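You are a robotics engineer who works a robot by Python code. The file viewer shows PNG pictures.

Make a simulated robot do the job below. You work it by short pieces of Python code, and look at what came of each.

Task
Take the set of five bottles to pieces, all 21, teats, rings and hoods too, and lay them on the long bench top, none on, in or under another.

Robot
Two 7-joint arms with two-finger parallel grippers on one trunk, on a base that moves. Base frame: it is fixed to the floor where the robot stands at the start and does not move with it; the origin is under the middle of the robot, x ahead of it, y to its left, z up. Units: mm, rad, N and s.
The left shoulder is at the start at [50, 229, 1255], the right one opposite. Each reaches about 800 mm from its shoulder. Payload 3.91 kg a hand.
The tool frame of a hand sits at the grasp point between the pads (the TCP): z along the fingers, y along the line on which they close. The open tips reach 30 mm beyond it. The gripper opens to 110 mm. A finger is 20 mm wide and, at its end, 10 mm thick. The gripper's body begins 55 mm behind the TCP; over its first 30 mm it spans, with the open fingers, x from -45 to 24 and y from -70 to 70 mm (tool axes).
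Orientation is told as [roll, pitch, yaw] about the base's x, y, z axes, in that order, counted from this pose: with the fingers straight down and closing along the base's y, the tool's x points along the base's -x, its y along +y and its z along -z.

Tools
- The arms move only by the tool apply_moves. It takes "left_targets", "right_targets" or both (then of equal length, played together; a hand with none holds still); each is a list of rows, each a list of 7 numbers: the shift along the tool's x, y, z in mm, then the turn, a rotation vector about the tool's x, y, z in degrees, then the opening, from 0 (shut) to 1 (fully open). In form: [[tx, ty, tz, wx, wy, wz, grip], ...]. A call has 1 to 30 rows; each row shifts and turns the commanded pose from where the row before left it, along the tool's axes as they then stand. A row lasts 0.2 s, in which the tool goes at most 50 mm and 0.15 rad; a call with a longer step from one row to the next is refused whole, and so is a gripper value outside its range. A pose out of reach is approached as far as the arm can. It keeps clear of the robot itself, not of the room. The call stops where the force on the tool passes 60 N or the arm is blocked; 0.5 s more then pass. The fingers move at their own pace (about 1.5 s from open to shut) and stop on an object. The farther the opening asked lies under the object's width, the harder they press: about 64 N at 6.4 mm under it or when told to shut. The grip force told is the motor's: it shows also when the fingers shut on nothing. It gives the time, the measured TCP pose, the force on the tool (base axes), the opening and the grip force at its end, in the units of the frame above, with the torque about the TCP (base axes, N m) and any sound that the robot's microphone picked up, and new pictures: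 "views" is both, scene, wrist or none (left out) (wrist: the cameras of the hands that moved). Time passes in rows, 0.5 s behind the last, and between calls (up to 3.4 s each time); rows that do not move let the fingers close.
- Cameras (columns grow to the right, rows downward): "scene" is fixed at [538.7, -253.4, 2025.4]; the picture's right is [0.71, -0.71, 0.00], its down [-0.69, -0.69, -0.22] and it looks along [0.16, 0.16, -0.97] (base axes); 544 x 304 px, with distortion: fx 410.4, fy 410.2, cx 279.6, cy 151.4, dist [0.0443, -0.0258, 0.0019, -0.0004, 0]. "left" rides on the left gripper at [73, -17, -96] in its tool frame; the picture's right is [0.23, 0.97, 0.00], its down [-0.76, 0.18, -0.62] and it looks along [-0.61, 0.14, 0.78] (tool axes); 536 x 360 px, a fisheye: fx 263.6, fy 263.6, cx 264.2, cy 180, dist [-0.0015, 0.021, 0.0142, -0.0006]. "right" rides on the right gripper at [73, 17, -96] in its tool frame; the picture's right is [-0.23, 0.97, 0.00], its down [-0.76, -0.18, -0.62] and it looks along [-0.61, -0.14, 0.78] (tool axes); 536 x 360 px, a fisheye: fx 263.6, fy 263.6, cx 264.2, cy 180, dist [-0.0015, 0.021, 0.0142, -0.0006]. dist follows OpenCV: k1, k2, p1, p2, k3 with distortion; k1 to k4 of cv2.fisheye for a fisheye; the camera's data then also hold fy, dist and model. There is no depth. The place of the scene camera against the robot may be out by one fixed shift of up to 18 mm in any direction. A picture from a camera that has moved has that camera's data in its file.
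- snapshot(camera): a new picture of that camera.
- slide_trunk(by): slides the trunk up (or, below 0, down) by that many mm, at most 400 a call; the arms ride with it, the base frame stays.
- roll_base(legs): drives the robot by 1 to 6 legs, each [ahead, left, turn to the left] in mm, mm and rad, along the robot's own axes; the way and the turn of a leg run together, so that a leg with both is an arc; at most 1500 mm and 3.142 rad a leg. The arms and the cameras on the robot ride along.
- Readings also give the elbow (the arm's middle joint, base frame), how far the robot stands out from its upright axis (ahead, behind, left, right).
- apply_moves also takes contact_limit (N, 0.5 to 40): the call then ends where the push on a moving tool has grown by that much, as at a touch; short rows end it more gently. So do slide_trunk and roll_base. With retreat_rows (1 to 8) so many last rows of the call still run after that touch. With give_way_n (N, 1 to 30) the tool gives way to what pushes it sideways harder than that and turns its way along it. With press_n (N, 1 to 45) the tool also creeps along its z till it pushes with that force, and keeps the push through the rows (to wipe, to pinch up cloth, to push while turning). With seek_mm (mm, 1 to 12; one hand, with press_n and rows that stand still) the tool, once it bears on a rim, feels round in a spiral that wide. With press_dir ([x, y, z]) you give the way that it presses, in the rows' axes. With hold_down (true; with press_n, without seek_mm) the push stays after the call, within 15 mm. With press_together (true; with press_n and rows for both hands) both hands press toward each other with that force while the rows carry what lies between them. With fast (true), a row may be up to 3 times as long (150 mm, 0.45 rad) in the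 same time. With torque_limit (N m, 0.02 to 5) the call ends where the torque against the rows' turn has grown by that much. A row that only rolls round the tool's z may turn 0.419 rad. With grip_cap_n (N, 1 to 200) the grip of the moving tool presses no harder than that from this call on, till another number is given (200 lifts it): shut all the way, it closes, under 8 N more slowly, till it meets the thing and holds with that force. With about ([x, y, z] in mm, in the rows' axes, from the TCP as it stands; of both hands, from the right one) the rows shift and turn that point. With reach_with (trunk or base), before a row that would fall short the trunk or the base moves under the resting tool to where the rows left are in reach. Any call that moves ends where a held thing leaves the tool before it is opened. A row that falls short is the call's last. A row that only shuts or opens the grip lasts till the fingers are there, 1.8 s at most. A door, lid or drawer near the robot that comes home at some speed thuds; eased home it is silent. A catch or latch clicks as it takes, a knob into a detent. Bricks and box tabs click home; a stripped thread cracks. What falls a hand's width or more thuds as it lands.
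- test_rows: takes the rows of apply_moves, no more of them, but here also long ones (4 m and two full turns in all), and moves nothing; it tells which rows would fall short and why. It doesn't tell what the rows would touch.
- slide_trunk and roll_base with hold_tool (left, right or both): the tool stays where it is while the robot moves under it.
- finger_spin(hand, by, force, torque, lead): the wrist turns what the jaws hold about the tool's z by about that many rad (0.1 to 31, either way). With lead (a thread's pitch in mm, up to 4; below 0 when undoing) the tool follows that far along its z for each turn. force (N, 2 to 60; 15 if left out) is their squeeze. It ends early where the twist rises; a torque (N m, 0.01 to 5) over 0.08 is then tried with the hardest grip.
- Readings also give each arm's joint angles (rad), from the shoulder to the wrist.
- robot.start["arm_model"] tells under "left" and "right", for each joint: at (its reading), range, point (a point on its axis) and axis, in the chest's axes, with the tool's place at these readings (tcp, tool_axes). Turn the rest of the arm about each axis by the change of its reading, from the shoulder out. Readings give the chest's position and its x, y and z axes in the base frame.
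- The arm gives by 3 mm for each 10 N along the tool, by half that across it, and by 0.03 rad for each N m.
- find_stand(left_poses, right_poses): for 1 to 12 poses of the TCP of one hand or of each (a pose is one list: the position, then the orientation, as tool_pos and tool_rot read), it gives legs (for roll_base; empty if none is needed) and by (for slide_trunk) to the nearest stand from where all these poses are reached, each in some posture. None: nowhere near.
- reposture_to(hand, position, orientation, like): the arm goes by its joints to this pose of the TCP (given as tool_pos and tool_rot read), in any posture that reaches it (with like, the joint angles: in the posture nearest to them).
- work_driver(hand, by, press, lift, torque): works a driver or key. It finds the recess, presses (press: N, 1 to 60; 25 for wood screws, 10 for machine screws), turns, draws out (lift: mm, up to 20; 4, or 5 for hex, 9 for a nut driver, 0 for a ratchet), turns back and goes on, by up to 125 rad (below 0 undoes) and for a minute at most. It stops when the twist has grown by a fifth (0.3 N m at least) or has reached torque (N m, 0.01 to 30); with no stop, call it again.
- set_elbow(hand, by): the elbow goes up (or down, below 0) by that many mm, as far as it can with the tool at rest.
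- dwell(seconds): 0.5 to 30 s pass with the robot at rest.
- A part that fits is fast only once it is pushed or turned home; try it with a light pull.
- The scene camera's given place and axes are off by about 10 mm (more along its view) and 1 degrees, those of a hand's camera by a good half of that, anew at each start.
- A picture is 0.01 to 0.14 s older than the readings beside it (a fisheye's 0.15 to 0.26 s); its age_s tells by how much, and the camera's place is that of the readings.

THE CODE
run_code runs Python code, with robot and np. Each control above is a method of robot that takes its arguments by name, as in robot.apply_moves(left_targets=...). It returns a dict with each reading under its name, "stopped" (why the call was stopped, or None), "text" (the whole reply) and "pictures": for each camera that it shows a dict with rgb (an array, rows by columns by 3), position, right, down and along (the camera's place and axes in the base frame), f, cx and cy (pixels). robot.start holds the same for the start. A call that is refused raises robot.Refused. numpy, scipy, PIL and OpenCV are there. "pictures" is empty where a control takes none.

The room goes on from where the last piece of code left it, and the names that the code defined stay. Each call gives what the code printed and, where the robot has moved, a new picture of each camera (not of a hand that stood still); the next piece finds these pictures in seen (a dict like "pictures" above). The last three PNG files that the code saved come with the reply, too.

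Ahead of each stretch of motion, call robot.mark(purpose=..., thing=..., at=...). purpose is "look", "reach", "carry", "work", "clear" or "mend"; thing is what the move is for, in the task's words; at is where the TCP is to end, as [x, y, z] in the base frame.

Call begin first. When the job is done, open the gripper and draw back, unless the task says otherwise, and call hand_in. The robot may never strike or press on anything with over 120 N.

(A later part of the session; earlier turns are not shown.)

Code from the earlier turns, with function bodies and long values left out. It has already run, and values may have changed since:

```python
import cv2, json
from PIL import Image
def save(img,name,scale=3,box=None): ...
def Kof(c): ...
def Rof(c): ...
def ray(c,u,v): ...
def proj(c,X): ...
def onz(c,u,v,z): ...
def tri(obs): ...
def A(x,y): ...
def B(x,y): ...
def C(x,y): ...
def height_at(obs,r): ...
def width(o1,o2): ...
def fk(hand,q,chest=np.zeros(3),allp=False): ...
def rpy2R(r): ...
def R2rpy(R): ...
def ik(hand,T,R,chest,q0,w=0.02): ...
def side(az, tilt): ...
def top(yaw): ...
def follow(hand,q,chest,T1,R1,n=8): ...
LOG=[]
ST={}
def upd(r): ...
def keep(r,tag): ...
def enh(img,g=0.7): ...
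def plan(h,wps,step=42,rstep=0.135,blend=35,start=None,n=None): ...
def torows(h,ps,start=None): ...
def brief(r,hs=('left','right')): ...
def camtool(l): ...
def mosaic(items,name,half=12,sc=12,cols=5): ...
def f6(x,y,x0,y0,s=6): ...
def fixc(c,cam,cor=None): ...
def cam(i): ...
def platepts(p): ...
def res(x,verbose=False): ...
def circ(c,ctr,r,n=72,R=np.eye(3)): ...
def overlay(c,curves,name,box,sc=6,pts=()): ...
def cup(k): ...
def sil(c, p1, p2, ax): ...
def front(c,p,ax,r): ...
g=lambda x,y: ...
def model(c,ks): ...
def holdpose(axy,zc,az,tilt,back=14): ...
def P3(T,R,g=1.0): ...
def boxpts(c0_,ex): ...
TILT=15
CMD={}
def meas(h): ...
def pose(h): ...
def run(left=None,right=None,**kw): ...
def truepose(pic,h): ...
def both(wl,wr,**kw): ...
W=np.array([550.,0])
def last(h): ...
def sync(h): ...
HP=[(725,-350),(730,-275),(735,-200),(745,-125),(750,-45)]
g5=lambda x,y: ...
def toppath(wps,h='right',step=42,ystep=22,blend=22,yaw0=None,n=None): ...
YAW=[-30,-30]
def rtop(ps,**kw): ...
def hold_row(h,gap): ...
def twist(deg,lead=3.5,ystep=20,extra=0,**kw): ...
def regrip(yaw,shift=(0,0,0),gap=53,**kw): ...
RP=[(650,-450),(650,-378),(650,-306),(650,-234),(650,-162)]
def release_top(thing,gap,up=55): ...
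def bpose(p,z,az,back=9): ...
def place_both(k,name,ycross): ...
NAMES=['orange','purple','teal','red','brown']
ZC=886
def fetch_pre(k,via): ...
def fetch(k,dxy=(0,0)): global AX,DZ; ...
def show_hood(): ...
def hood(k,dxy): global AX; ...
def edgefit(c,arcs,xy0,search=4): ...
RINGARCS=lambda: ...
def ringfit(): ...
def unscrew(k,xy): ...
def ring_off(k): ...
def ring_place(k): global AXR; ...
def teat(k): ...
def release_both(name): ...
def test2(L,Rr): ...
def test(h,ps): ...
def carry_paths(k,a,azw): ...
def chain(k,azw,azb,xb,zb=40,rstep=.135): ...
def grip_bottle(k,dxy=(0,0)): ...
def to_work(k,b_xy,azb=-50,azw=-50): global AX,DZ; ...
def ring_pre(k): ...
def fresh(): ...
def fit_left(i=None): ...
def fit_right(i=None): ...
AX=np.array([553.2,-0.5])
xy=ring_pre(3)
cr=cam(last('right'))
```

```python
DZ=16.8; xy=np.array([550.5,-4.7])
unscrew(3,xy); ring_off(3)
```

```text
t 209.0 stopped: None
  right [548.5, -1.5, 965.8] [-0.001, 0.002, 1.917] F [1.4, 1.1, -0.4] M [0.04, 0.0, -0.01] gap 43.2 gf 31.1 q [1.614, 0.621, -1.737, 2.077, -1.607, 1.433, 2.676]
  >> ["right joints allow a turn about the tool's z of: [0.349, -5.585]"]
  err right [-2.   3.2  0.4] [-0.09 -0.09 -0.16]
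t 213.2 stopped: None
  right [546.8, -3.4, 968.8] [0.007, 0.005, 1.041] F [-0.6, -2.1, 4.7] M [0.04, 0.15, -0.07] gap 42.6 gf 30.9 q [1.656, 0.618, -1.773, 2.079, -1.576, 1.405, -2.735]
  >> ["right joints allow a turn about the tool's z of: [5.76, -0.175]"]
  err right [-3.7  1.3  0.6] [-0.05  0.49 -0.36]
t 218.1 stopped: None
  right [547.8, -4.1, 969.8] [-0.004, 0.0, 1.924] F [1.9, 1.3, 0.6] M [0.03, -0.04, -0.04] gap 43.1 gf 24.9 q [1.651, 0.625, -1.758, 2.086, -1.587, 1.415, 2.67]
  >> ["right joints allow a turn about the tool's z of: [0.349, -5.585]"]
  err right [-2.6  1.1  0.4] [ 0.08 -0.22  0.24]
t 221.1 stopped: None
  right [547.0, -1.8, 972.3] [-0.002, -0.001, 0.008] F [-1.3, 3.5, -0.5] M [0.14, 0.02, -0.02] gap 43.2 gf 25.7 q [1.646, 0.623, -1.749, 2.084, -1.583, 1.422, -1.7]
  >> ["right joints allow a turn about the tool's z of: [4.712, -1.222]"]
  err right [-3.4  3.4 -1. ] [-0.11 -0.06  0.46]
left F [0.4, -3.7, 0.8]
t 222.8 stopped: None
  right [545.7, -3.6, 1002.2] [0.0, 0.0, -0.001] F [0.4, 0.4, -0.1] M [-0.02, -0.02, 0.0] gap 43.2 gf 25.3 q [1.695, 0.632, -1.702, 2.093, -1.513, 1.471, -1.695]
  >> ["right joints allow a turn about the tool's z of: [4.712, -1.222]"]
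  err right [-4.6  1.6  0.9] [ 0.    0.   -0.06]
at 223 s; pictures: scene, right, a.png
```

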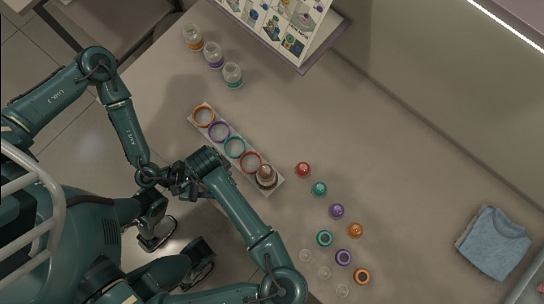

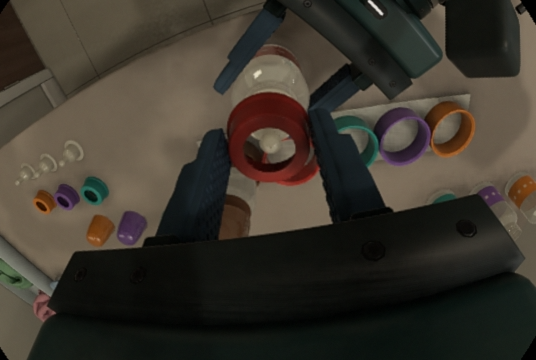

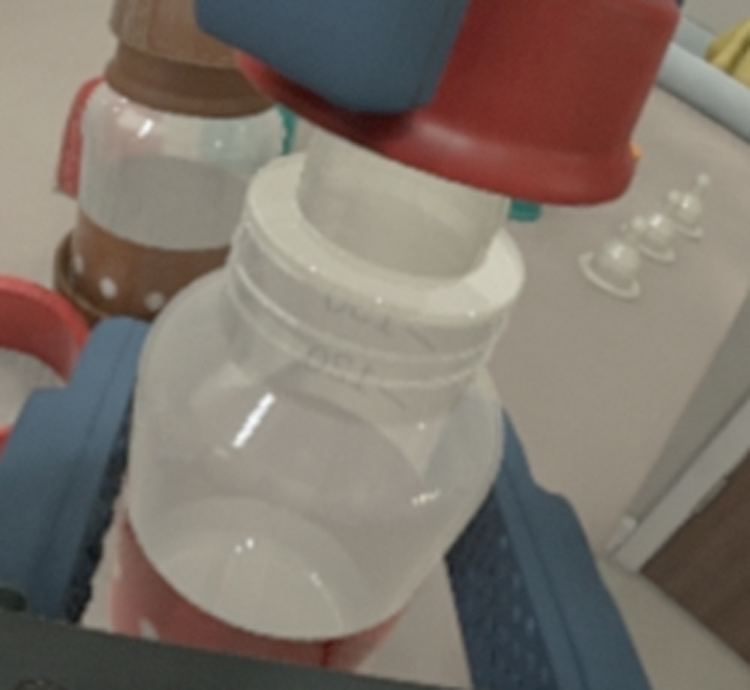

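```python
CMD['right']=(meas('right')[0]+[1,0,-.5],top(0))
ring_place(3); AXR=np.array([547.,-3.]); teat(3)
```

```text
every row is in reach
t 226.8 stopped: stopped in row 4 (right hand): the force on the tool changed by as much as was asked; the commanded pose now lies on the row's line, as far along as the tool got
  right [650.9, -232.8, 857.3] [-0.002, -0.002, -0.783] F [0.8, -0.5, 0.4] M [-0.04, -0.03, 0.0] gap 43.2 gf 25.0 q [1.426, 0.988, -1.836, 1.585, -1.665, 1.189, -1.737]
  >> ["right joints allow a turn about the tool's z of: [4.712, -1.222]", "stopped in row 4 (right hand): the force on the tool changed by as much as was asked; the commanded pose now lies on the row's line, as far along as the tool got"]
  err right [ 0.9  1.2 11.3] [-0.16 -0.    0.14]
[ 650.361 -232.066  856.541]
t 230.6 stopped: None
  right [546.7, -3.5, 1017.7] [0.003, 0.0, -0.002] F [1.0, -0.4, -0.7] M [-0.01, -0.01, 0.02] gap 39.3 gf 0.0 q [1.696, 0.641, -1.665, 2.094, -1.492, 1.501, -1.7]
  >> ["right joints allow a turn about the tool's z of: [4.712, -1.222]"]
  err right [-0.3 -0.5  0.7] [ 0.17 -0.   -0.11]
t 232.6 stopped: None
  right [548.7, -4.2, 978.9] [0.001, 0.001, -0.004] F [-0.6, 0.6, 0.2] M [0.01, 0.03, 0.0] gap 22.7 gf 17.6 q [1.621, 0.632, -1.717, 2.082, -1.592, 1.447, -1.696]
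  >> ["right joints allow a turn about the tool's z of: [4.712, -1.222]", 'heard: pop']
  err right [ 1.7 -1.2 -2.1] [ 0.06  0.06 -0.23]
t 233.7 stopped: None
  right [548.1, -2.1, 997.2] [0.001, 0.001, -0.004] F [0.1, 0.2, 1.5] M [-0.01, -0.03, -0.01] gap 22.6 gf 17.2 q [1.651, 0.634, -1.688, 2.087, -1.546, 1.477, -1.695]
  >> ["right joints allow a turn about the tool's z of: [4.712, -1.222]"]
  err right [ 1.1  0.9 -1.8] [ 0.06  0.06 -0.23]
at 234 s; pictures: scene, right, a.png
```

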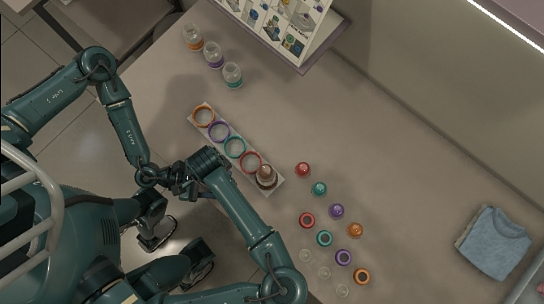

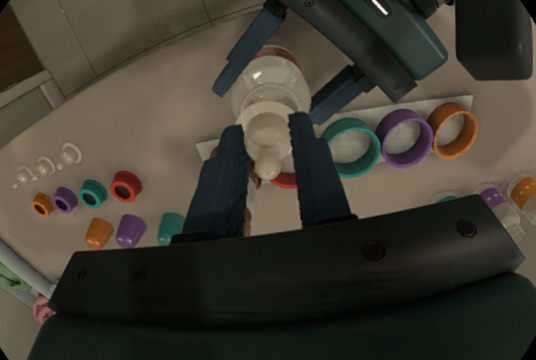

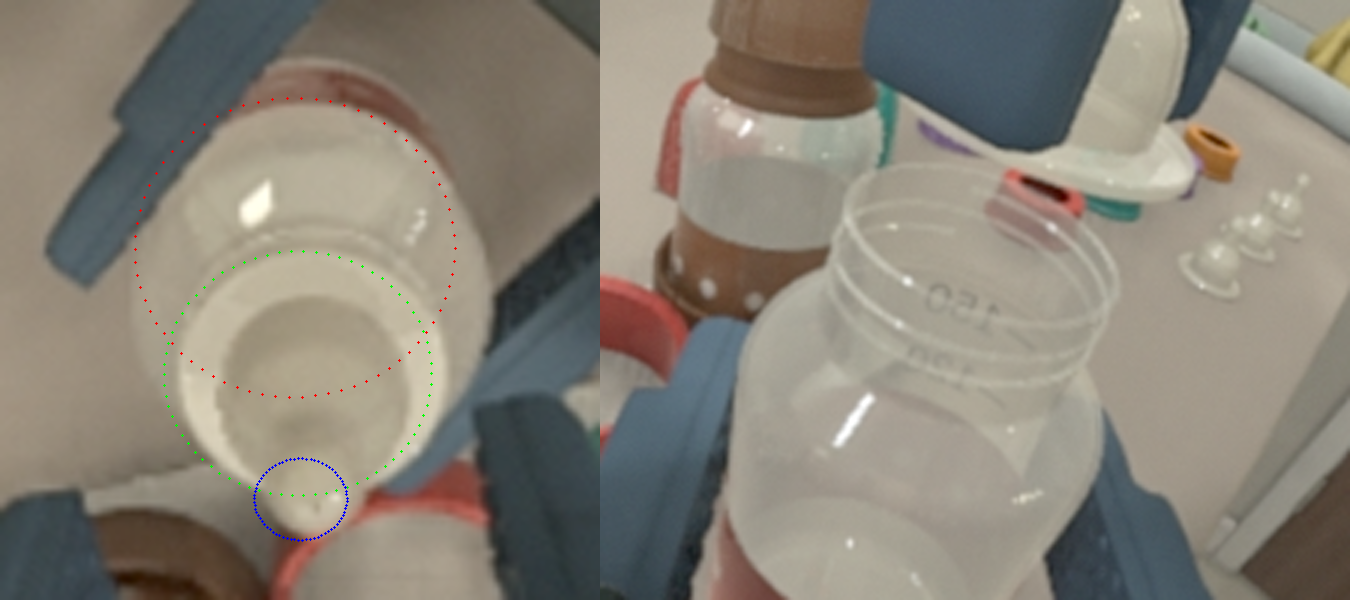

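```python
sync('left'); place_both(3,'red',72)
assert ST['left_tool_pos'][2]<888 and ST['right_tool_pos'][2]<860
release_both('red')
def fetch_pre(k,via,wr):
    TG,RG=holdpose(cup(k),ZC,-88,TILT,11)
    robot.mark(purpose='reach',thing=f'{NAMES[k]} bottle',at=TG.round().tolist())
    wl=[((*via,918),side(-52,TILT),78),(TG-RG[:,2]*62,RG,76,35)]
    n=max(len(plan('left',wl,blend=30)),len(toppath(wr,ystep=8)))
    L=plan('left',wl,n=n,blend=30);Rr=toppath(wr,ystep=8,n=n);test2(L,Rr)
    r=rtop(Rr,left=L,tag='fetchpre',views='wrist')
    print(sync('left')[0],sync('right')[0])
    cl=cam(last('left'))
    overlay(cl,[circ(cl,[*cup(k),z],r_,144) for z,r_ in [(852,32.5),(874.6,27),(912.5,22.5),(926,23)]],'a.png',(170,0,370,200),5)
fetch_pre(4,(672,88),[((568,-205,1010),-20,58),((552,-140,1065),-5,66)]); print(ST['left_elbow'])
```

```text
every row is in reach
t 236.4 stopped: None
  left [793.6, 147.7, 891.8] [0.011, 1.314, 2.97] F [0.9, -1.1, -0.3] M [0.0, 0.05, 0.02] gap 54.1 gf 37.9 q [1.293, 0.333, -2.035, 1.454, -0.276, -1.019, -1.054]
  right [576.0, -231.0, 862.9] [0.002, 0.002, -0.697] F [0.3, -0.8, -0.4] M [0.01, -0.01, -0.02] gap 22.6 gf 17.3 q [1.4, 1.178, -1.836, 1.892, -1.775, 1.192, -1.689]
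  >> ["left joints allow a turn about the tool's z of: [2.269, -4.712]", "right joints allow a turn about the tool's z of: [4.712, -1.222]"]
  err left [2.2 2.2 1.5] [-0.21 -0.25 -0.44]
  err right [ 0.  -1.  -2.1] [0.16 0.01 0.06]
t 238.2 stopped: stopped in row 6 (right hand): the force on the tool changed by as much as was asked; the commanded pose now lies on the row's line, as far along as the tool got
  right [577.2, -231.1, 852.8] [0.002, 0.002, -0.697] F [-1.2, 0.9, 0.9] M [-0.03, 0.06, -0.01] gap 22.6 gf 17.1 q [1.377, 1.166, -1.84, 1.874, -1.789, 1.171, -1.688]
  >> ["right joints allow a turn about the tool's z of: [4.712, -1.222]", "stopped in row 6 (right hand): the force on the tool changed by as much as was asked; the commanded pose now lies on the row's line, as far along as the tool got"]
  err right [ 1.2 -1.1  2.8] [0.16 0.01 0.06]
t 240.1 stopped: stopped in row 6 (left hand): the force on the tool changed by as much as was asked; the commanded pose now lies on the row's line, as far along as the tool got
  left [794.0, 146.7, 880.9] [0.011, 1.312, 2.97] F [0.4, -0.4, 0.2] M [0.0, -0.02, -0.03] gap 54.1 gf 38.0 q [1.269, 0.325, -2.035, 1.422, -0.297, -1.009, -1.04]
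  >> ["left joints allow a turn about the tool's z of: [2.269, -4.712]", "stopped in row 6 (left hand): the force on the tool changed by as much as was asked; the commanded pose now lies on the row's line, as far along as the tool got"]
  err left [2.6 1.2 5.6] [-0.19 -0.14 -0.44]
[793.55  147.46  880.446] [ 577.578 -230.063  851.711]
every row is in reach
t 244.7 stopped: None
  left [650.4, 3.5, 903.1] [0.002, 1.31, 1.606] F [-0.9, 0.6, -0.8] M [0.0, 0.0, 0.03] gap 77.2 gf 0.1 q [1.489, 0.209, -2.318, 1.358, -2.182, -0.599, 0.504]
  right [550.9, -139.4, 1066.3] [-0.003, -0.003, -0.087] F [-0.4, -0.4, -0.4] M [0.02, 0.03, 0.0] gap 65.5 gf 0.0 q [1.782, 1.075, -1.613, 2.147, -1.41, 1.637, -1.984]
  >> ["left joints allow a turn about the tool's z of: [3.84, -2.618]", "right joints allow a turn about the tool's z of: [5.061, -1.047]"]
  err left [-0.2 -0.  -1.8] [-0.06  0.03 -0.09]
  err right [-1.1  0.6  1.3] [-0.19 -0.16  0.02]
[650.08    4.983 903.204] [ 550.486 -138.588 1063.461]
[535.0, 377.0, 1159.5]
at 245 s; pictures: scene, right, left, a.png
```

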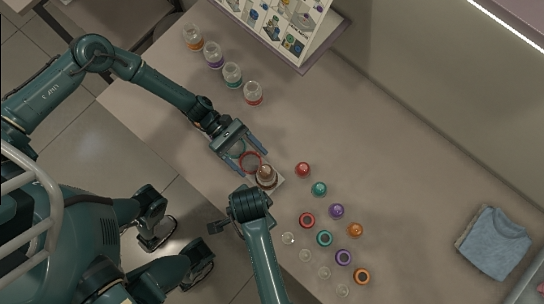

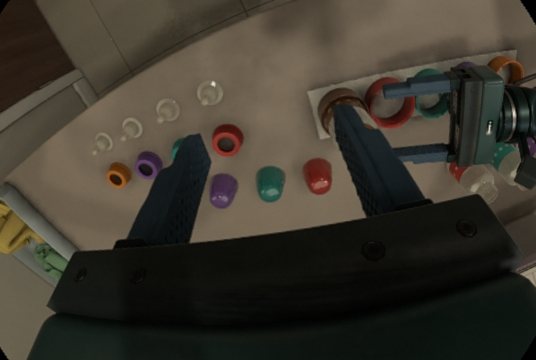

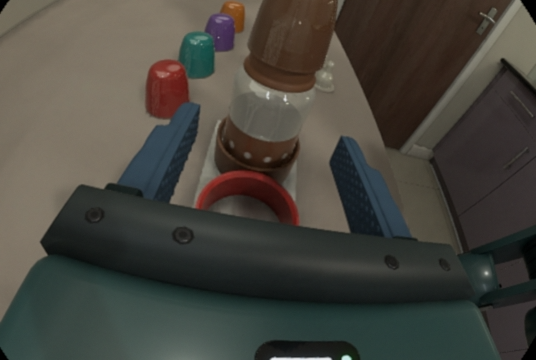

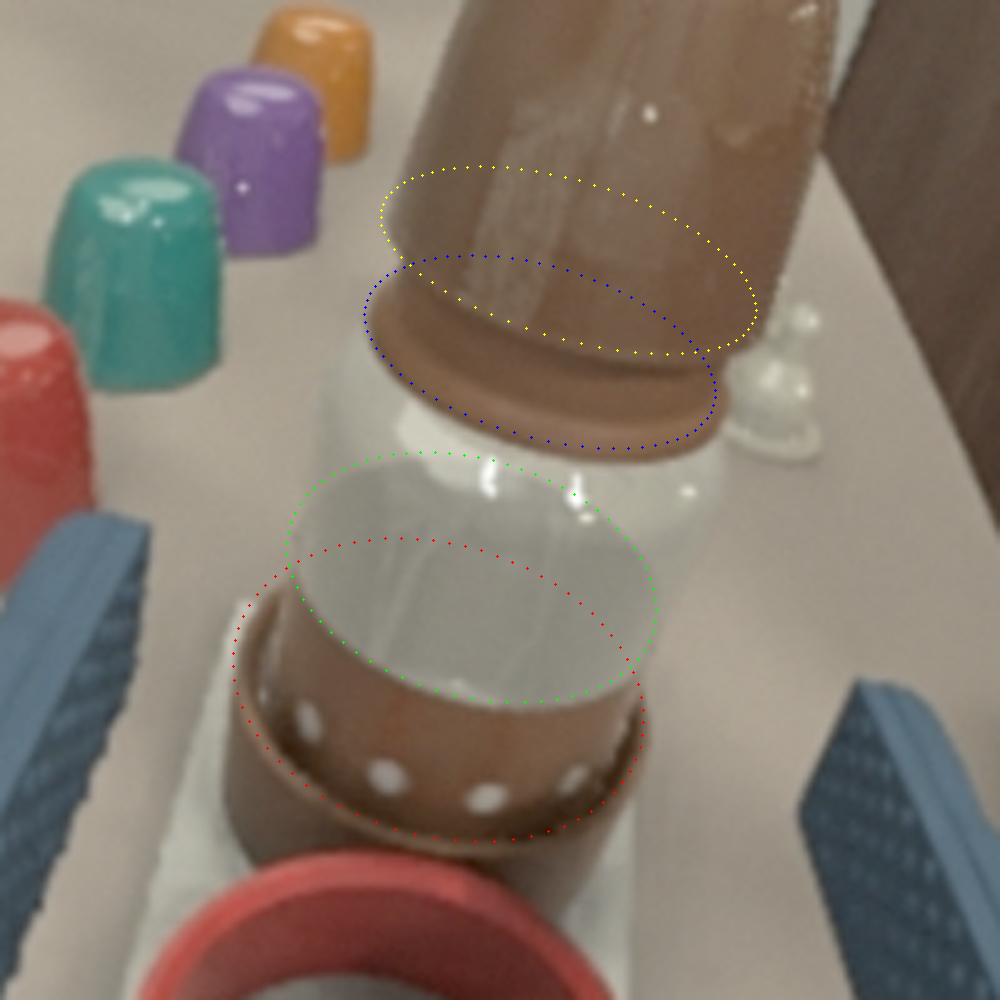

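```python
grip_bottle(4,(-0.8,0.8))
T,R=pose('left'); zg=(T[2]+ST['left_tool_pos'][2])/2
TW,RW=holdpose(W,901,-50,TILT,10); b=holdpose((580,-14),ZC+40,-50,TILT,10)
L=plan('left',[(T+[0,0,46],R,None,14),(b[0],b[1],None,32),(TW,RW,None,20)],blend=12)
Rr=toppath([((551,-80,1072),0,68,11),((*W,1046),0,68,32)],n=len(L),ystep=8)
test2(L,Rr)
robot.mark(purpose='carry',thing='brown bottle',at=TW.round().tolist())
r=rtop(Rr,left=L,tag='work',views='wrist')
T,R=sync('left'); print(T,sync('right')[0],ST['left_elbow'])
DZ=(T[2]+ST['left_tool_pos'][2])/2-zg; AX=(T+R[:,2]*10)[:2]; print('DZ',DZ,'AX',AX,fit_left())
show_hood()
```

```text
t 246.8 stopped: None
  left [651.3, -55.9, 890.6] [0.008, 1.309, 1.611] F [0.1, 0.2, -1.2] M [0.01, -0.01, -0.03] gap 54.2 gf 37.1 q [1.429, 0.047, -2.286, 1.204, -2.155, -0.564, 0.541]
  >> ["left joints allow a turn about the tool's z of: [3.84, -2.618]"]
  err left [-0.7  0.6  2. ] [-0.    0.12 -0.14]
[652.677 -56.636 889.179]
left hand would fall short: row 9, 10, 11 (row 9: the arm would meet the robot's body; short by 8.0 mm and 0.035 rad; another posture of the arm reaches the last pose; with reach_with the robot looks for a place from which the rows are in reach)
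Traceback (most recent call last):
  File "code59", line 7, in <module>
    test2(L,Rr)
    ~~~~~^^^^^^
  File "code44", line 5, in test2
    t=robot.test_rows(left_targets=torows('left',L),right_targets=torows('right',Rr))['text']; print(t); assert t.startswith('every row')
                                                                                                                ~~~~~~~~~~~~^^^^^^^^^^^^^
AssertionError
at 247 s; pictures: scene, left
```

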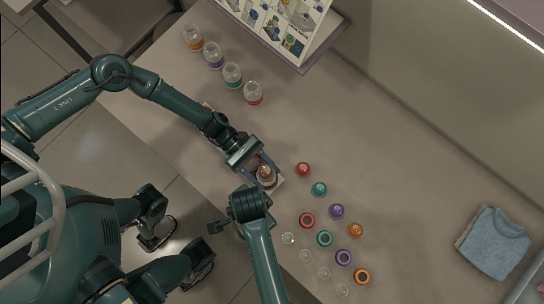

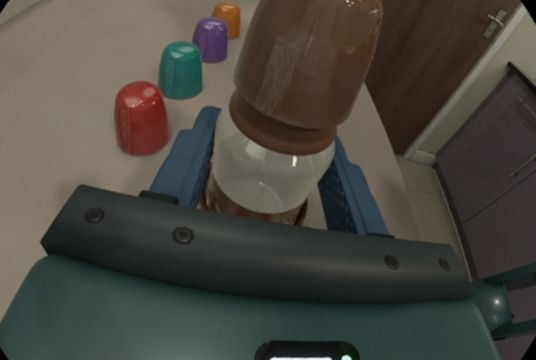

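```python
T,R=pose('left'); AX=(T+R[:,2]*10)[:2]; DZ=0.0; print(AX,fit_left())
HP[4]=(803,-165)
def hood5_path(start=None):
    zt=959.5+DZ
    return toppath([((*AX,zt+72),0,None,28),((720,-125,1035),-70),((*HP[4],960),-150),((*HP[4],862),-180,None,28)],ystep=8.4,blend=20)
ps=toppath([((*AX,1022),0,68,30)],ystep=8)
full=ps+[P3((*AX,960),top(0),.45),P3((*AX,1030),top(0),.45),P3((720,-125,1035),top(-70),.45),P3((*HP[4],960),top(-150),.45),P3((*HP[4],850),top(-180),.45),P3((*HP[4],960),top(-185),.45),P3((*AX,1020),top(-250),.45),P3((*AX,948),top(-250),.45)]+[P3((*AX,950),top(y),.45) for y in range(-190,61,50)]
test('right',full)
robot.mark(purpose='reach',thing='brown hood',at=[*AX.round().tolist(),960])
r=rtop(ps,tag='work5',views='wrist'); print(sync('right')[0]); show_hood()
```

```text
[652.993 -66.29 ] [(0.05, np.float64(0.0), array([-0.2,  8.7])), (0.052, np.float64(-0.5), array([-0.1,  9.1])), (0.059, np.float64(0.5), array([-0.2,  8.2]))]
right hand would fall short: row 19 (row 19: joint 7 at its end (1 is at the shoulder); short by 1.0 mm and 0.157 rad; another posture of the arm reaches the last pose; with reach_with the robot looks for a place from which the rows are in reach)
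Traceback (most recent call last):
  File "code60", line 9, in <module>
    test('right',full)
    ~~~~^^^^^^^^^^^^^^
  File "code44", line 7, in test
    t=robot.test_rows(**{h+'_targets':torows(h,ps)})['text']; print(t); assert t.startswith('every row')
                                                                               ~~~~~~~~~~~~^^^^^^^^^^^^^
AssertionError
at 247 s; pictures: scene
```

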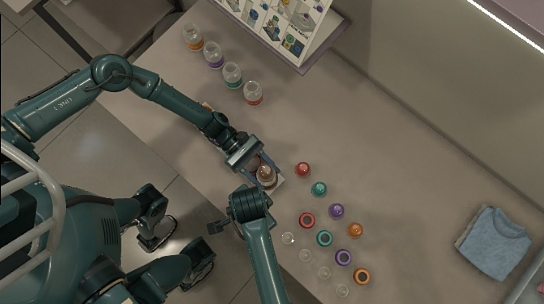

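```python
Y0=-268
full=ps+[P3((*AX,960),top(0),.45),P3((*AX,1030),top(0),.45),P3((720,-125,1035),top(-70),.45),P3((*HP[4],960),top(-150),.45),P3((*HP[4],850),top(-180),.45),P3((*HP[4],960),top(-185),.45),P3((*AX,1020),top(Y0),.45),P3((*AX,948),top(Y0),.45)]+[P3((*AX,950),top(y),.45) for y in np.linspace(Y0,Y0+310,7)[1:]]
test('right',full)
ps=toppath([((*AX,1022),0,68,30)],ystep=8)
robot.mark(purpose='reach',thing='brown hood',at=[*AX.round().tolist(),960])
r=rtop(ps,tag='work5',views='wrist'); print(sync('right')[0]); show_hood()
```

```text
every row is in reach
t 248.6 stopped: None
  right [651.8, -69.9, 1023.6] [0.002, 0.002, 0.002] F [0.0, -0.2, -0.4] M [0.0, -0.03, 0.02] gap 67.7 gf 0.1 q [1.665, 0.702, -1.623, 1.724, -1.494, 1.567, -2.128]
  >> ["right joints allow a turn about the tool's z of: [5.061, -0.873]"]
  err right [-1.2 -3.6  1.6] [0.11 0.11 0.11]
[ 650.522  -71.032 1025.125]
at 249 s; pictures: scene, right, a.png
```

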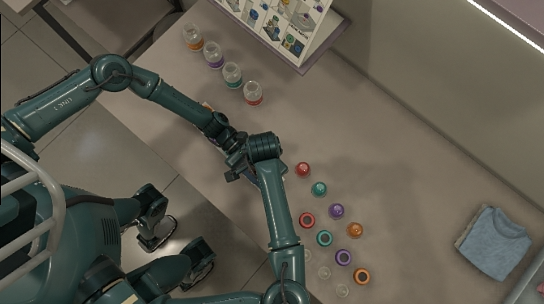

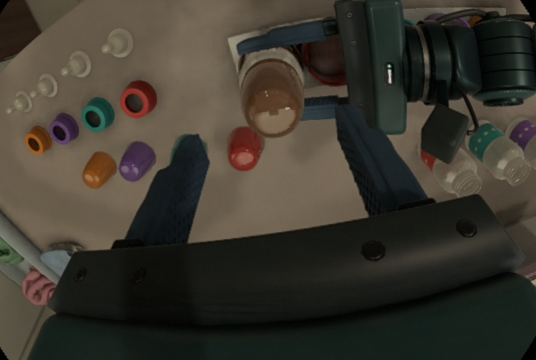

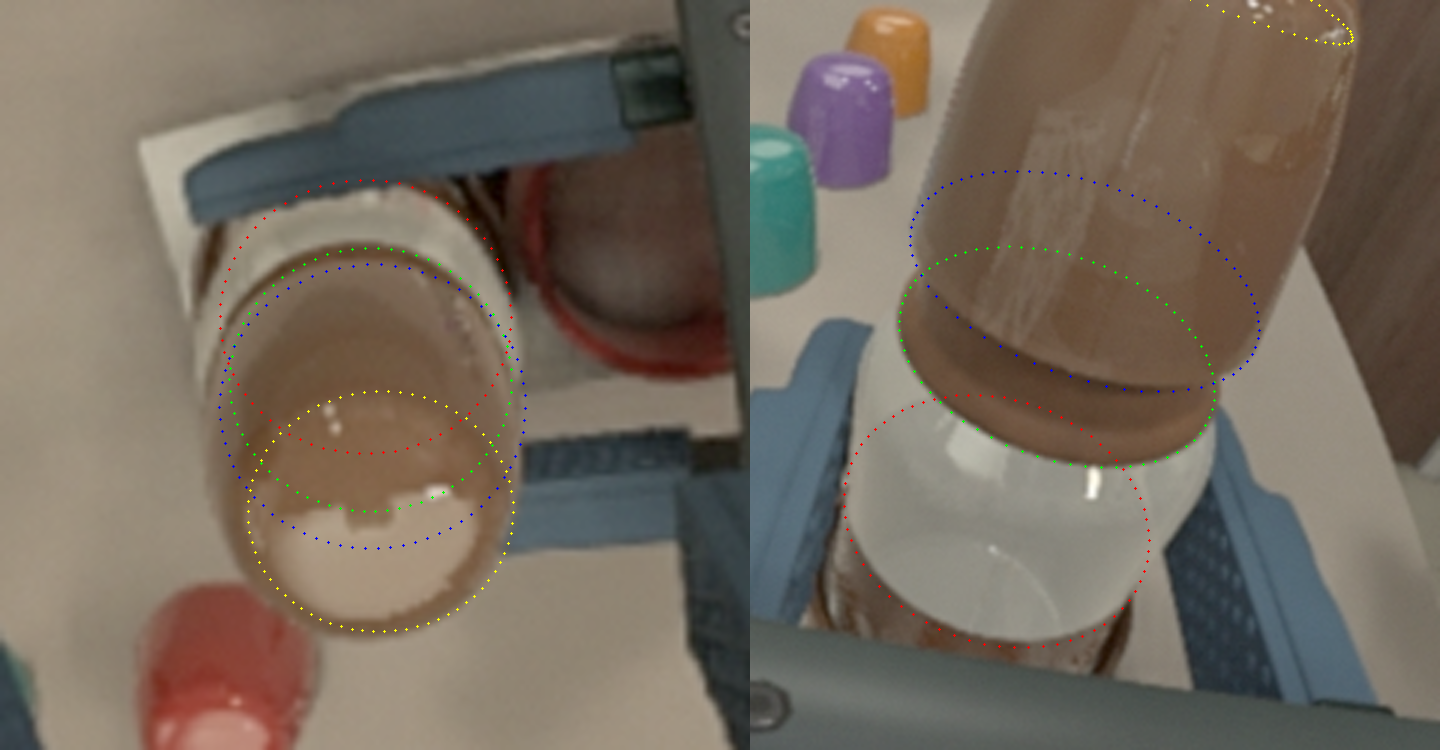

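```python
AX=np.array([652.7,-68.2]); DZ=0.7; zt=959.5+DZ; name='brown'
robot.mark(purpose='reach',thing='brown hood',at=[*AX.round().tolist(),round(zt)])
ps=toppath([((*AX,zt+24),0,64,35),((*AX,zt),0,60,14)]); ps.append((ps[-1][0],ps[-1][1],0))
r=rtop(ps,tag='hoodgrip',grip_cap_n=30); assert 44<ST['right_finger_gap']<48 and r['stopped'] is None
robot.mark(purpose='work',thing='brown hood',at=[*AX.round().tolist(),round(zt+14)])
r=rtop(toppath([((*AX,zt+14),0,None,4.7)]),tag='hoodpull',contact_limit=30)
assert r['stopped'] is None and abs(ST['right_force'][2])<3 and ST['right_finger_gap']>44
robot.mark(purpose='carry',thing='brown hood',at=[*HP[4],852])
ps=toppath([((*AX,zt+70),-12,None,28),((725,-125,1020),-75),((*HP[4],945),-150),((*HP[4],864),-180,None,24)],ystep=8.4,blend=18)
test('right',ps); r=rtop(ps,tag='hoodcarry'); assert r['stopped'] is None
T,R=pose('right'); r=rtop(toppath([(T-[0,0,20],None,None,3)]),tag='hooddown',contact_limit=3,views='wrist'); YAW[0]=-180
print(sync('right')[0])
```

```text
t 250.8 stopped: None
  right [654.2, -67.0, 962.4] [0.002, 0.002, 0.002] F [0.3, 1.5, 0.0] M [0.02, 0.01, -0.02] gap 45.7 gf 25.5 q [1.576, 0.684, -1.7, 1.707, -1.58, 1.445, -2.126]
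  >> ["right joints allow a turn about the tool's z of: [5.061, -0.873]"]
  err right [1.5 1.2 2.2] [0.11 0.11 0.11]
t 251.8 stopped: None
  right [655.1, -66.3, 974.5] [0.002, 0.002, 0.002] F [-1.1, -0.2, 1.6] M [0.0, 0.01, -0.01] gap 45.7 gf 24.9 q [1.597, 0.688, -1.684, 1.712, -1.56, 1.47, -2.126]
  >> ["right joints allow a turn about the tool's z of: [5.061, -0.873]", 'heard: pop']
  err right [2.4 1.9 0.3] [0.11 0.11 0.11]
every row is in reach
t 256.7 stopped: None
  right [806.3, -162.2, 862.3] [-0.002, -0.002, 3.139] F [0.2, 0.0, 0.9] M [0.01, -0.01, -0.02] gap 45.7 gf 25.3 q [1.384, 0.344, -1.744, 0.597, -1.473, 1.295, 0.253]
  >> ["right joints allow a turn about the tool's z of: [2.793, -3.142]"]
  err right [ 3.3  2.8 -1.7] [ 0.11  0.11 -0.15]
t 258.2 stopped: stopped in row 5 (right hand): the force on the tool changed by as much as was asked; the commanded pose now lies on the row's line, as far along as the tool got
  right [807.7, -162.1, 854.9] [-0.002, -0.002, 3.141] F [0.3, -0.2, 1.0] M [-0.01, 0.01, 0.03] gap 45.7 gf 24.9 q [1.368, 0.325, -1.74, 0.56, -1.471, 1.285, 0.234]
  >> ["right joints allow a turn about the tool's z of: [2.793, -3.142]", "stopped in row 5 (right hand): the force on the tool changed by as much as was asked; the commanded pose now lies on the row's line, as far along as the tool got"]
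  err right [ 4.7  2.9 10.9] [ 0.11  0.11 -0.03]
[ 810.179 -163.738  854.751]
at 258 s; pictures: scene, right
```

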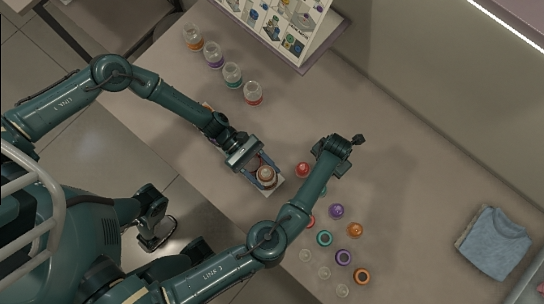

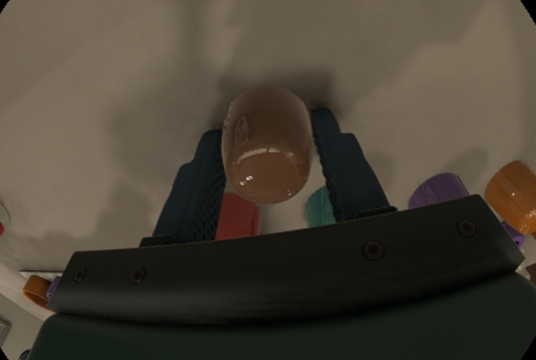

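```python
CMD['right']=((pose('right')[0]+meas('right')[0])/2,top(-180))
release_top('brown hood',60,60)
robot.mark(purpose='reach',thing='brown ring',at=[*AX.round().tolist(),949])
T,R=pose('right')
ps=toppath([((760,-135,1000),-215,59),((*AX,1024),-260,56),((*AX,1008+DZ),Y0,55,20)],ystep=8.4,blend=20)
test('right',ps); r=rtop(ps,tag='ringpre',views='wrist'); assert r['stopped'] is None
sync('right'); xy=ringfit(); cr=cam(last('right'))
for dz in range(-4,6,2): print(dz,edgefit(cr,[(913.5+dz,22.7,95),(933.7+dz,12.9,120)],xy))
```

```text
every row is in reach
t 262.2 stopped: None
  right [652.3, -67.4, 1008.3] [0.001, 0.0, 1.598] F [0.1, -0.1, 0.2] M [-0.02, -0.01, -0.03] gap 55.8 gf 0.0 q [1.742, 0.686, -1.766, 1.73, -1.452, 1.464, 2.56]
  >> ["right joints allow a turn about the tool's z of: [0.349, -5.411]"]
  err right [-0.4  0.8 -0.4] [-0.    0.06 -0.44]
tcp [ 651.674  -69.377 1007.685] ring [651.505 -69.171] 0.10213609156873979 rel [-0.168  0.207] reading [652.3, -67.4, 1008.3]
-4 (array([651.773, -68.003]), 0.19420120644194722)
-2 (array([651.626, -68.48 ]), 0.1164701037224358)
0 (array([651.497, -68.998]), 0.10425773337937323)
2 (array([651.423, -69.503]), 0.16757322415761328)
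4 (array([651.45 , -70.043]), 0.24074494282856201)
at 262 s; pictures: scene, right, a.png
```

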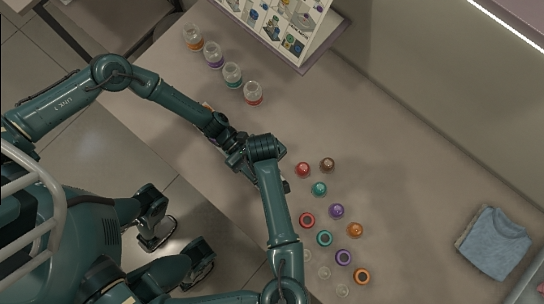

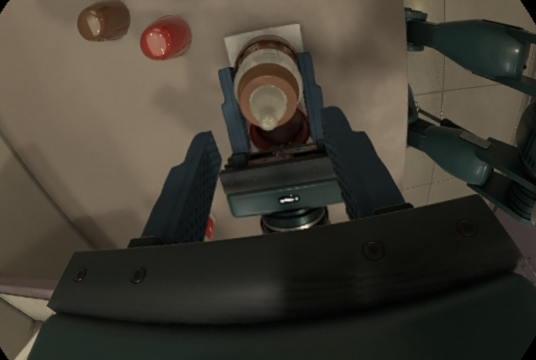

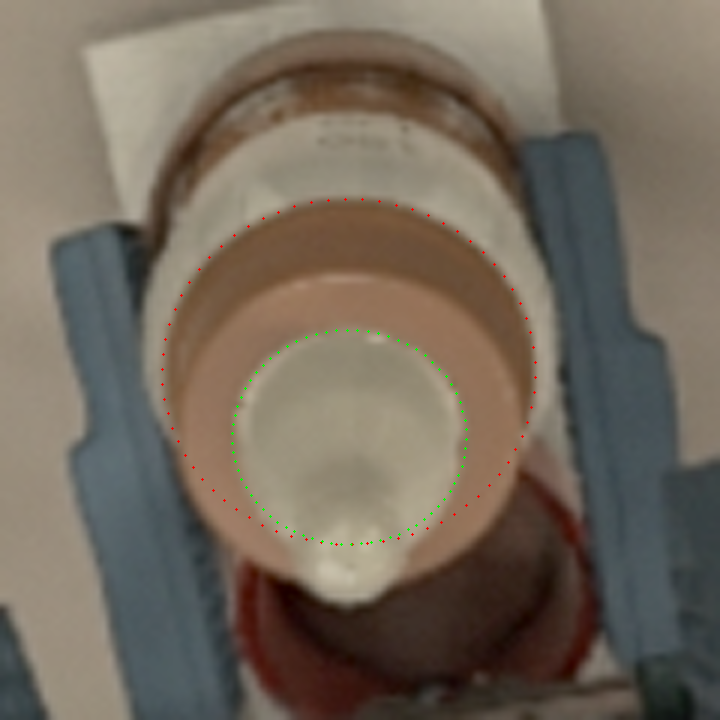

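```python
DZ=0.0; zt=948.6+DZ
robot.mark(purpose='reach',thing='brown ring',at=[*xy.round().tolist(),round(zt)])
ps=toppath([((*xy,zt+25),Y0,55,35),((*xy,zt),Y0,53,14)]); ps.append((ps[-1][0],ps[-1][1],0))
r=rtop(ps,tag='ringgrip',grip_cap_n=30); assert 39<ST['right_finger_gap']<46 and r['stopped'] is None
robot.mark(purpose='work',thing='brown ring',at=[*xy.round().tolist(),round(zt+6)])
r=twist(306,lead=3.5,ystep=21,tag='tw',torque_limit=1.2); assert r['stopped'] is None
F=np.array(ST['right_force']); sh=np.clip(F*[.25,.25,.3],-1.2,1.2)
r=rtop(regrip(Y0,sh),tag='regrip'); assert 39<ST['right_finger_gap']<46 and r['stopped'] is None
r=twist(254,lead=3.3,extra=1.6,ystep=21,tag='tw',torque_limit=1.2,views='wrist'); assert r['stopped'] is None
print('left F',ST['left_force'])
RP[4]=(650,-162)
ring_off(4)
```

```text
t 264.4 stopped: None
  right [650.6, -68.6, 949.3] [-0.004, 0.0, 1.608] F [2.8, -1.1, 0.5] M [-0.03, 0.03, 0.01] gap 43.5 gf 30.9 q [1.637, 0.682, -1.813, 1.728, -1.555, 1.363, 2.567]
  >> ["right joints allow a turn about the tool's z of: [0.349, -5.411]"]
  err right [-0.9  0.6  0.7] [ 0.01 -0.23  0.13]
t 269.0 stopped: None
  right [647.8, -70.0, 956.8] [0.007, 0.004, 0.661] F [-8.5, -4.2, 9.6] M [0.06, 0.27, -0.03] gap 42.0 gf 29.0 q [1.628, 0.691, -1.784, 1.728, -1.546, 1.391, -2.78]
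  >> ["right joints allow a turn about the tool's z of: [5.76, -0.175]"]
  err right [-3.7 -0.8  5.2] [ 0.18  0.43 -0.13]
t 274.9 stopped: None
  right [649.1, -68.8, 953.7] [-0.019, -0.001, 1.613] F [2.8, 0.3, -0.4] M [-0.01, -0.08, 0.03] gap 42.9 gf 25.0 q [1.602, 0.696, -1.77, 1.74, -1.592, 1.382, 2.571]
  >> ["right joints allow a turn about the tool's z of: [0.349, -5.411]"]
  err right [ 2.5  2.2 -4.3] [ 0.1  -1.09  0.42]
t 277.9 stopped: None
  right [648.2, -67.1, 958.2] [0.007, -0.005, -0.241] F [0.0, 4.6, -0.9] M [0.02, 0.11, -0.02] gap 42.9 gf 25.6 q [1.614, 0.693, -1.773, 1.74, -1.569, 1.386, -1.862]
  >> ["right joints allow a turn about the tool's z of: [4.887, -1.047]"]
  err right [ 1.6  4.  -3.7] [ 0.32 -0.37  0.19]
left F [0.7, -4.3, 0.4]
t 279.0 stopped: stopped in row 3 (right hand): the force on the tool changed by as much as was asked; the commanded pose now lies on the row's line, as far along as the tool got
  right [648.4, -68.5, 959.1] [0.006, -0.004, -0.237] F [-1.2, 2.0, -0.1] M [0.06, 0.03, -0.01] gap 42.9 gf 24.7 q [1.618, 0.695, -1.768, 1.74, -1.566, 1.395, -1.868]
  >> ["right joints allow a turn about the tool's z of: [4.887, -1.047]", "stopped in row 3 (right hand): the force on the tool changed by as much as was asked; the commanded pose now lies on the row's line, as far along as the tool got"]
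  err right [  1.8   2.5 -30.8] [ 0.28 -0.3   0.42]
Traceback (most recent call last):
  File "code64", line 13, in <module>
    ring_off(4)
    ~~~~~~~~^^^
  File "code41", line 16, in ring_off
    r=rtop(toppath([(T+[0,0,28],None,None,5)]),tag='ringlift',contact_limit=6,views='wrist'); assert r['stopped'] is None
                                                                                                     ^^^^^^^^^^^^^^^^^^^^
AssertionError
at 279 s; pictures: scene, right, left
```

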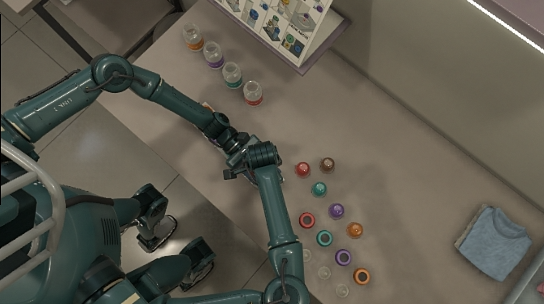

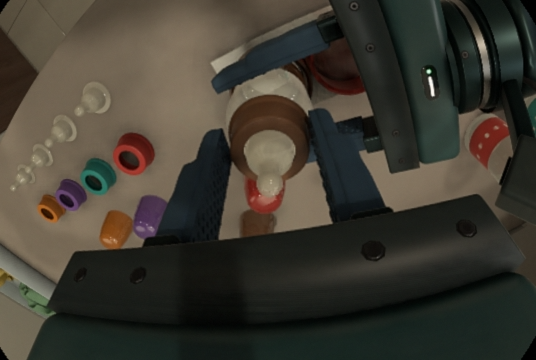

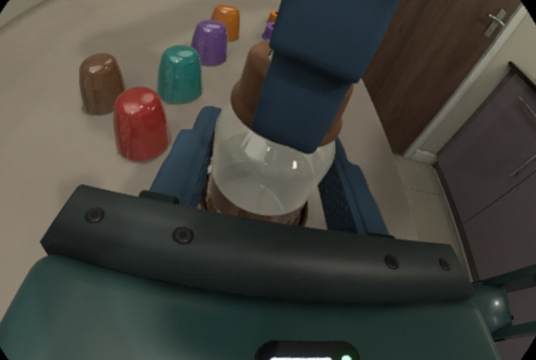

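```python
fresh()
print({k:ST[k] for k in ['left_tool_pos','left_tool_rot','left_force','right_force','chest position','left_joint angles']})
a=cv2.resize(enh(LOG[last('left')]['pic']['rgb'])[0:240,170:420],None,fx=4,fy=4,interpolation=cv2.INTER_CUBIC)
i=[j for j,l in enumerate(LOG) if l['tag']=='grip' and l['cam']=='left'][-1]
b=cv2.resize(enh(LOG[i]['pic']['rgb'])[0:240,170:420],None,fx=4,fy=4,interpolation=cv2.INTER_CUBIC)
Image.fromarray(np.hstack([b,a])).save('a.png')
save(enh(LOG[last('right')]['pic']['rgb']),'b.png',3)
```

```text
{'left_tool_pos': [652.3, -59.5, 893.0], 'left_tool_rot': [-0.002, 1.304, 1.603], 'left_force': [0.8, -1.3, -0.6], 'right_force': [-1.2, 2.0, -0.1], 'chest position': [180.4, 102.4, 1192.4], 'left_joint angles': [1.449, 0.026, -2.313, 1.203, -2.112, -0.571, 0.529]}
at 279 s; pictures: a.png, b.png
```

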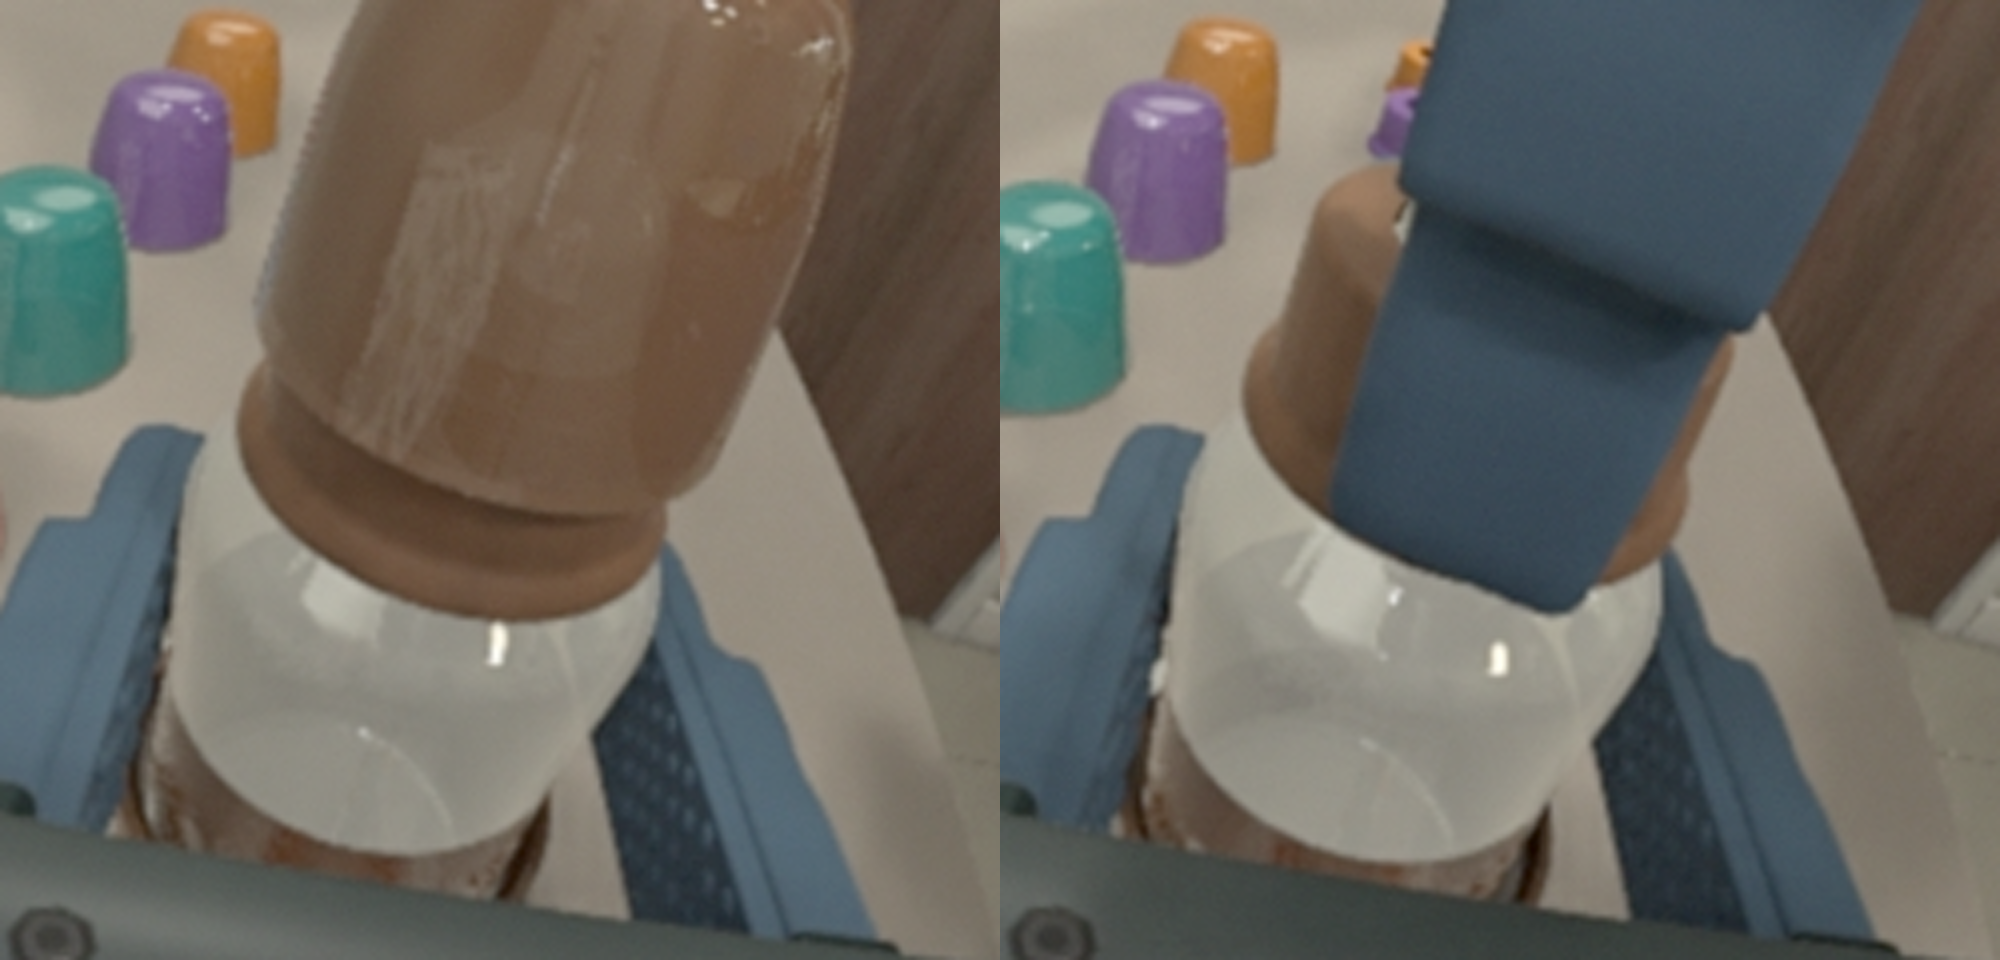

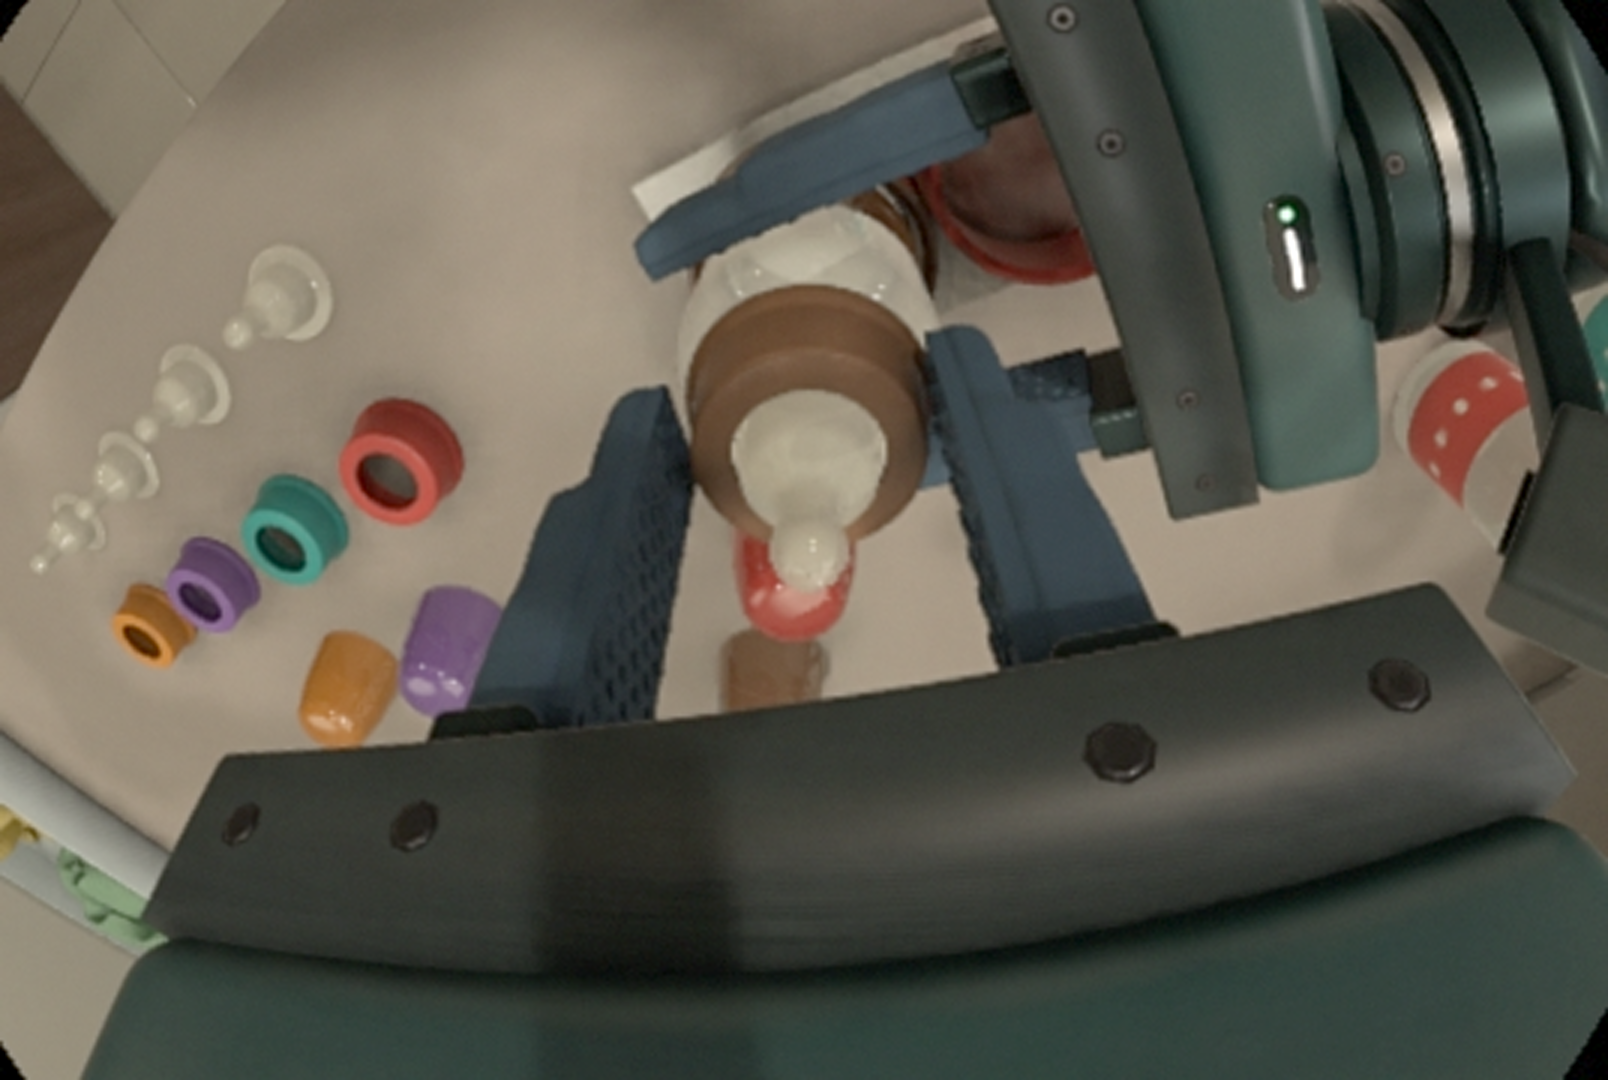

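```python
print(YAW); T,R=meas('right'); CMD['right']=(T,top(YAW[0]))
robot.mark(purpose='work',thing='brown ring',at=(T+[0,0,2]).round().tolist())
r=twist(54,lead=3.3,extra=1.8,ystep=18,tag='tw',torque_limit=1.2,views='wrist'); print(ST['left_force'],ST['left_tool_pos'])
c=robot.snapshot(camera='left'); keep(c,'tw'); save(enh(c['pictures']['left']['rgb']),'a.png',4,(170,0,420,240))
```

```text
[np.float64(-13.57909974460051), -14]
t 280.0 stopped: None
  right [649.4, -71.0, 961.6] [-0.006, -0.003, 0.707] F [-2.0, -1.7, 0.1] M [0.0, 0.05, -0.02] gap 42.9 gf 25.0 q [1.606, 0.698, -1.747, 1.74, -1.578, 1.412, -2.813]
  >> ["right joints allow a turn about the tool's z of: [5.76, -0.175]"]
  err right [ 1.  -2.5  0.2] [-0.15 -0.35  0.09]
[1.0, 1.5, -0.4] [652.5, -59.3, 892.1]
at 280 s; pictures: scene, right, a.png
```

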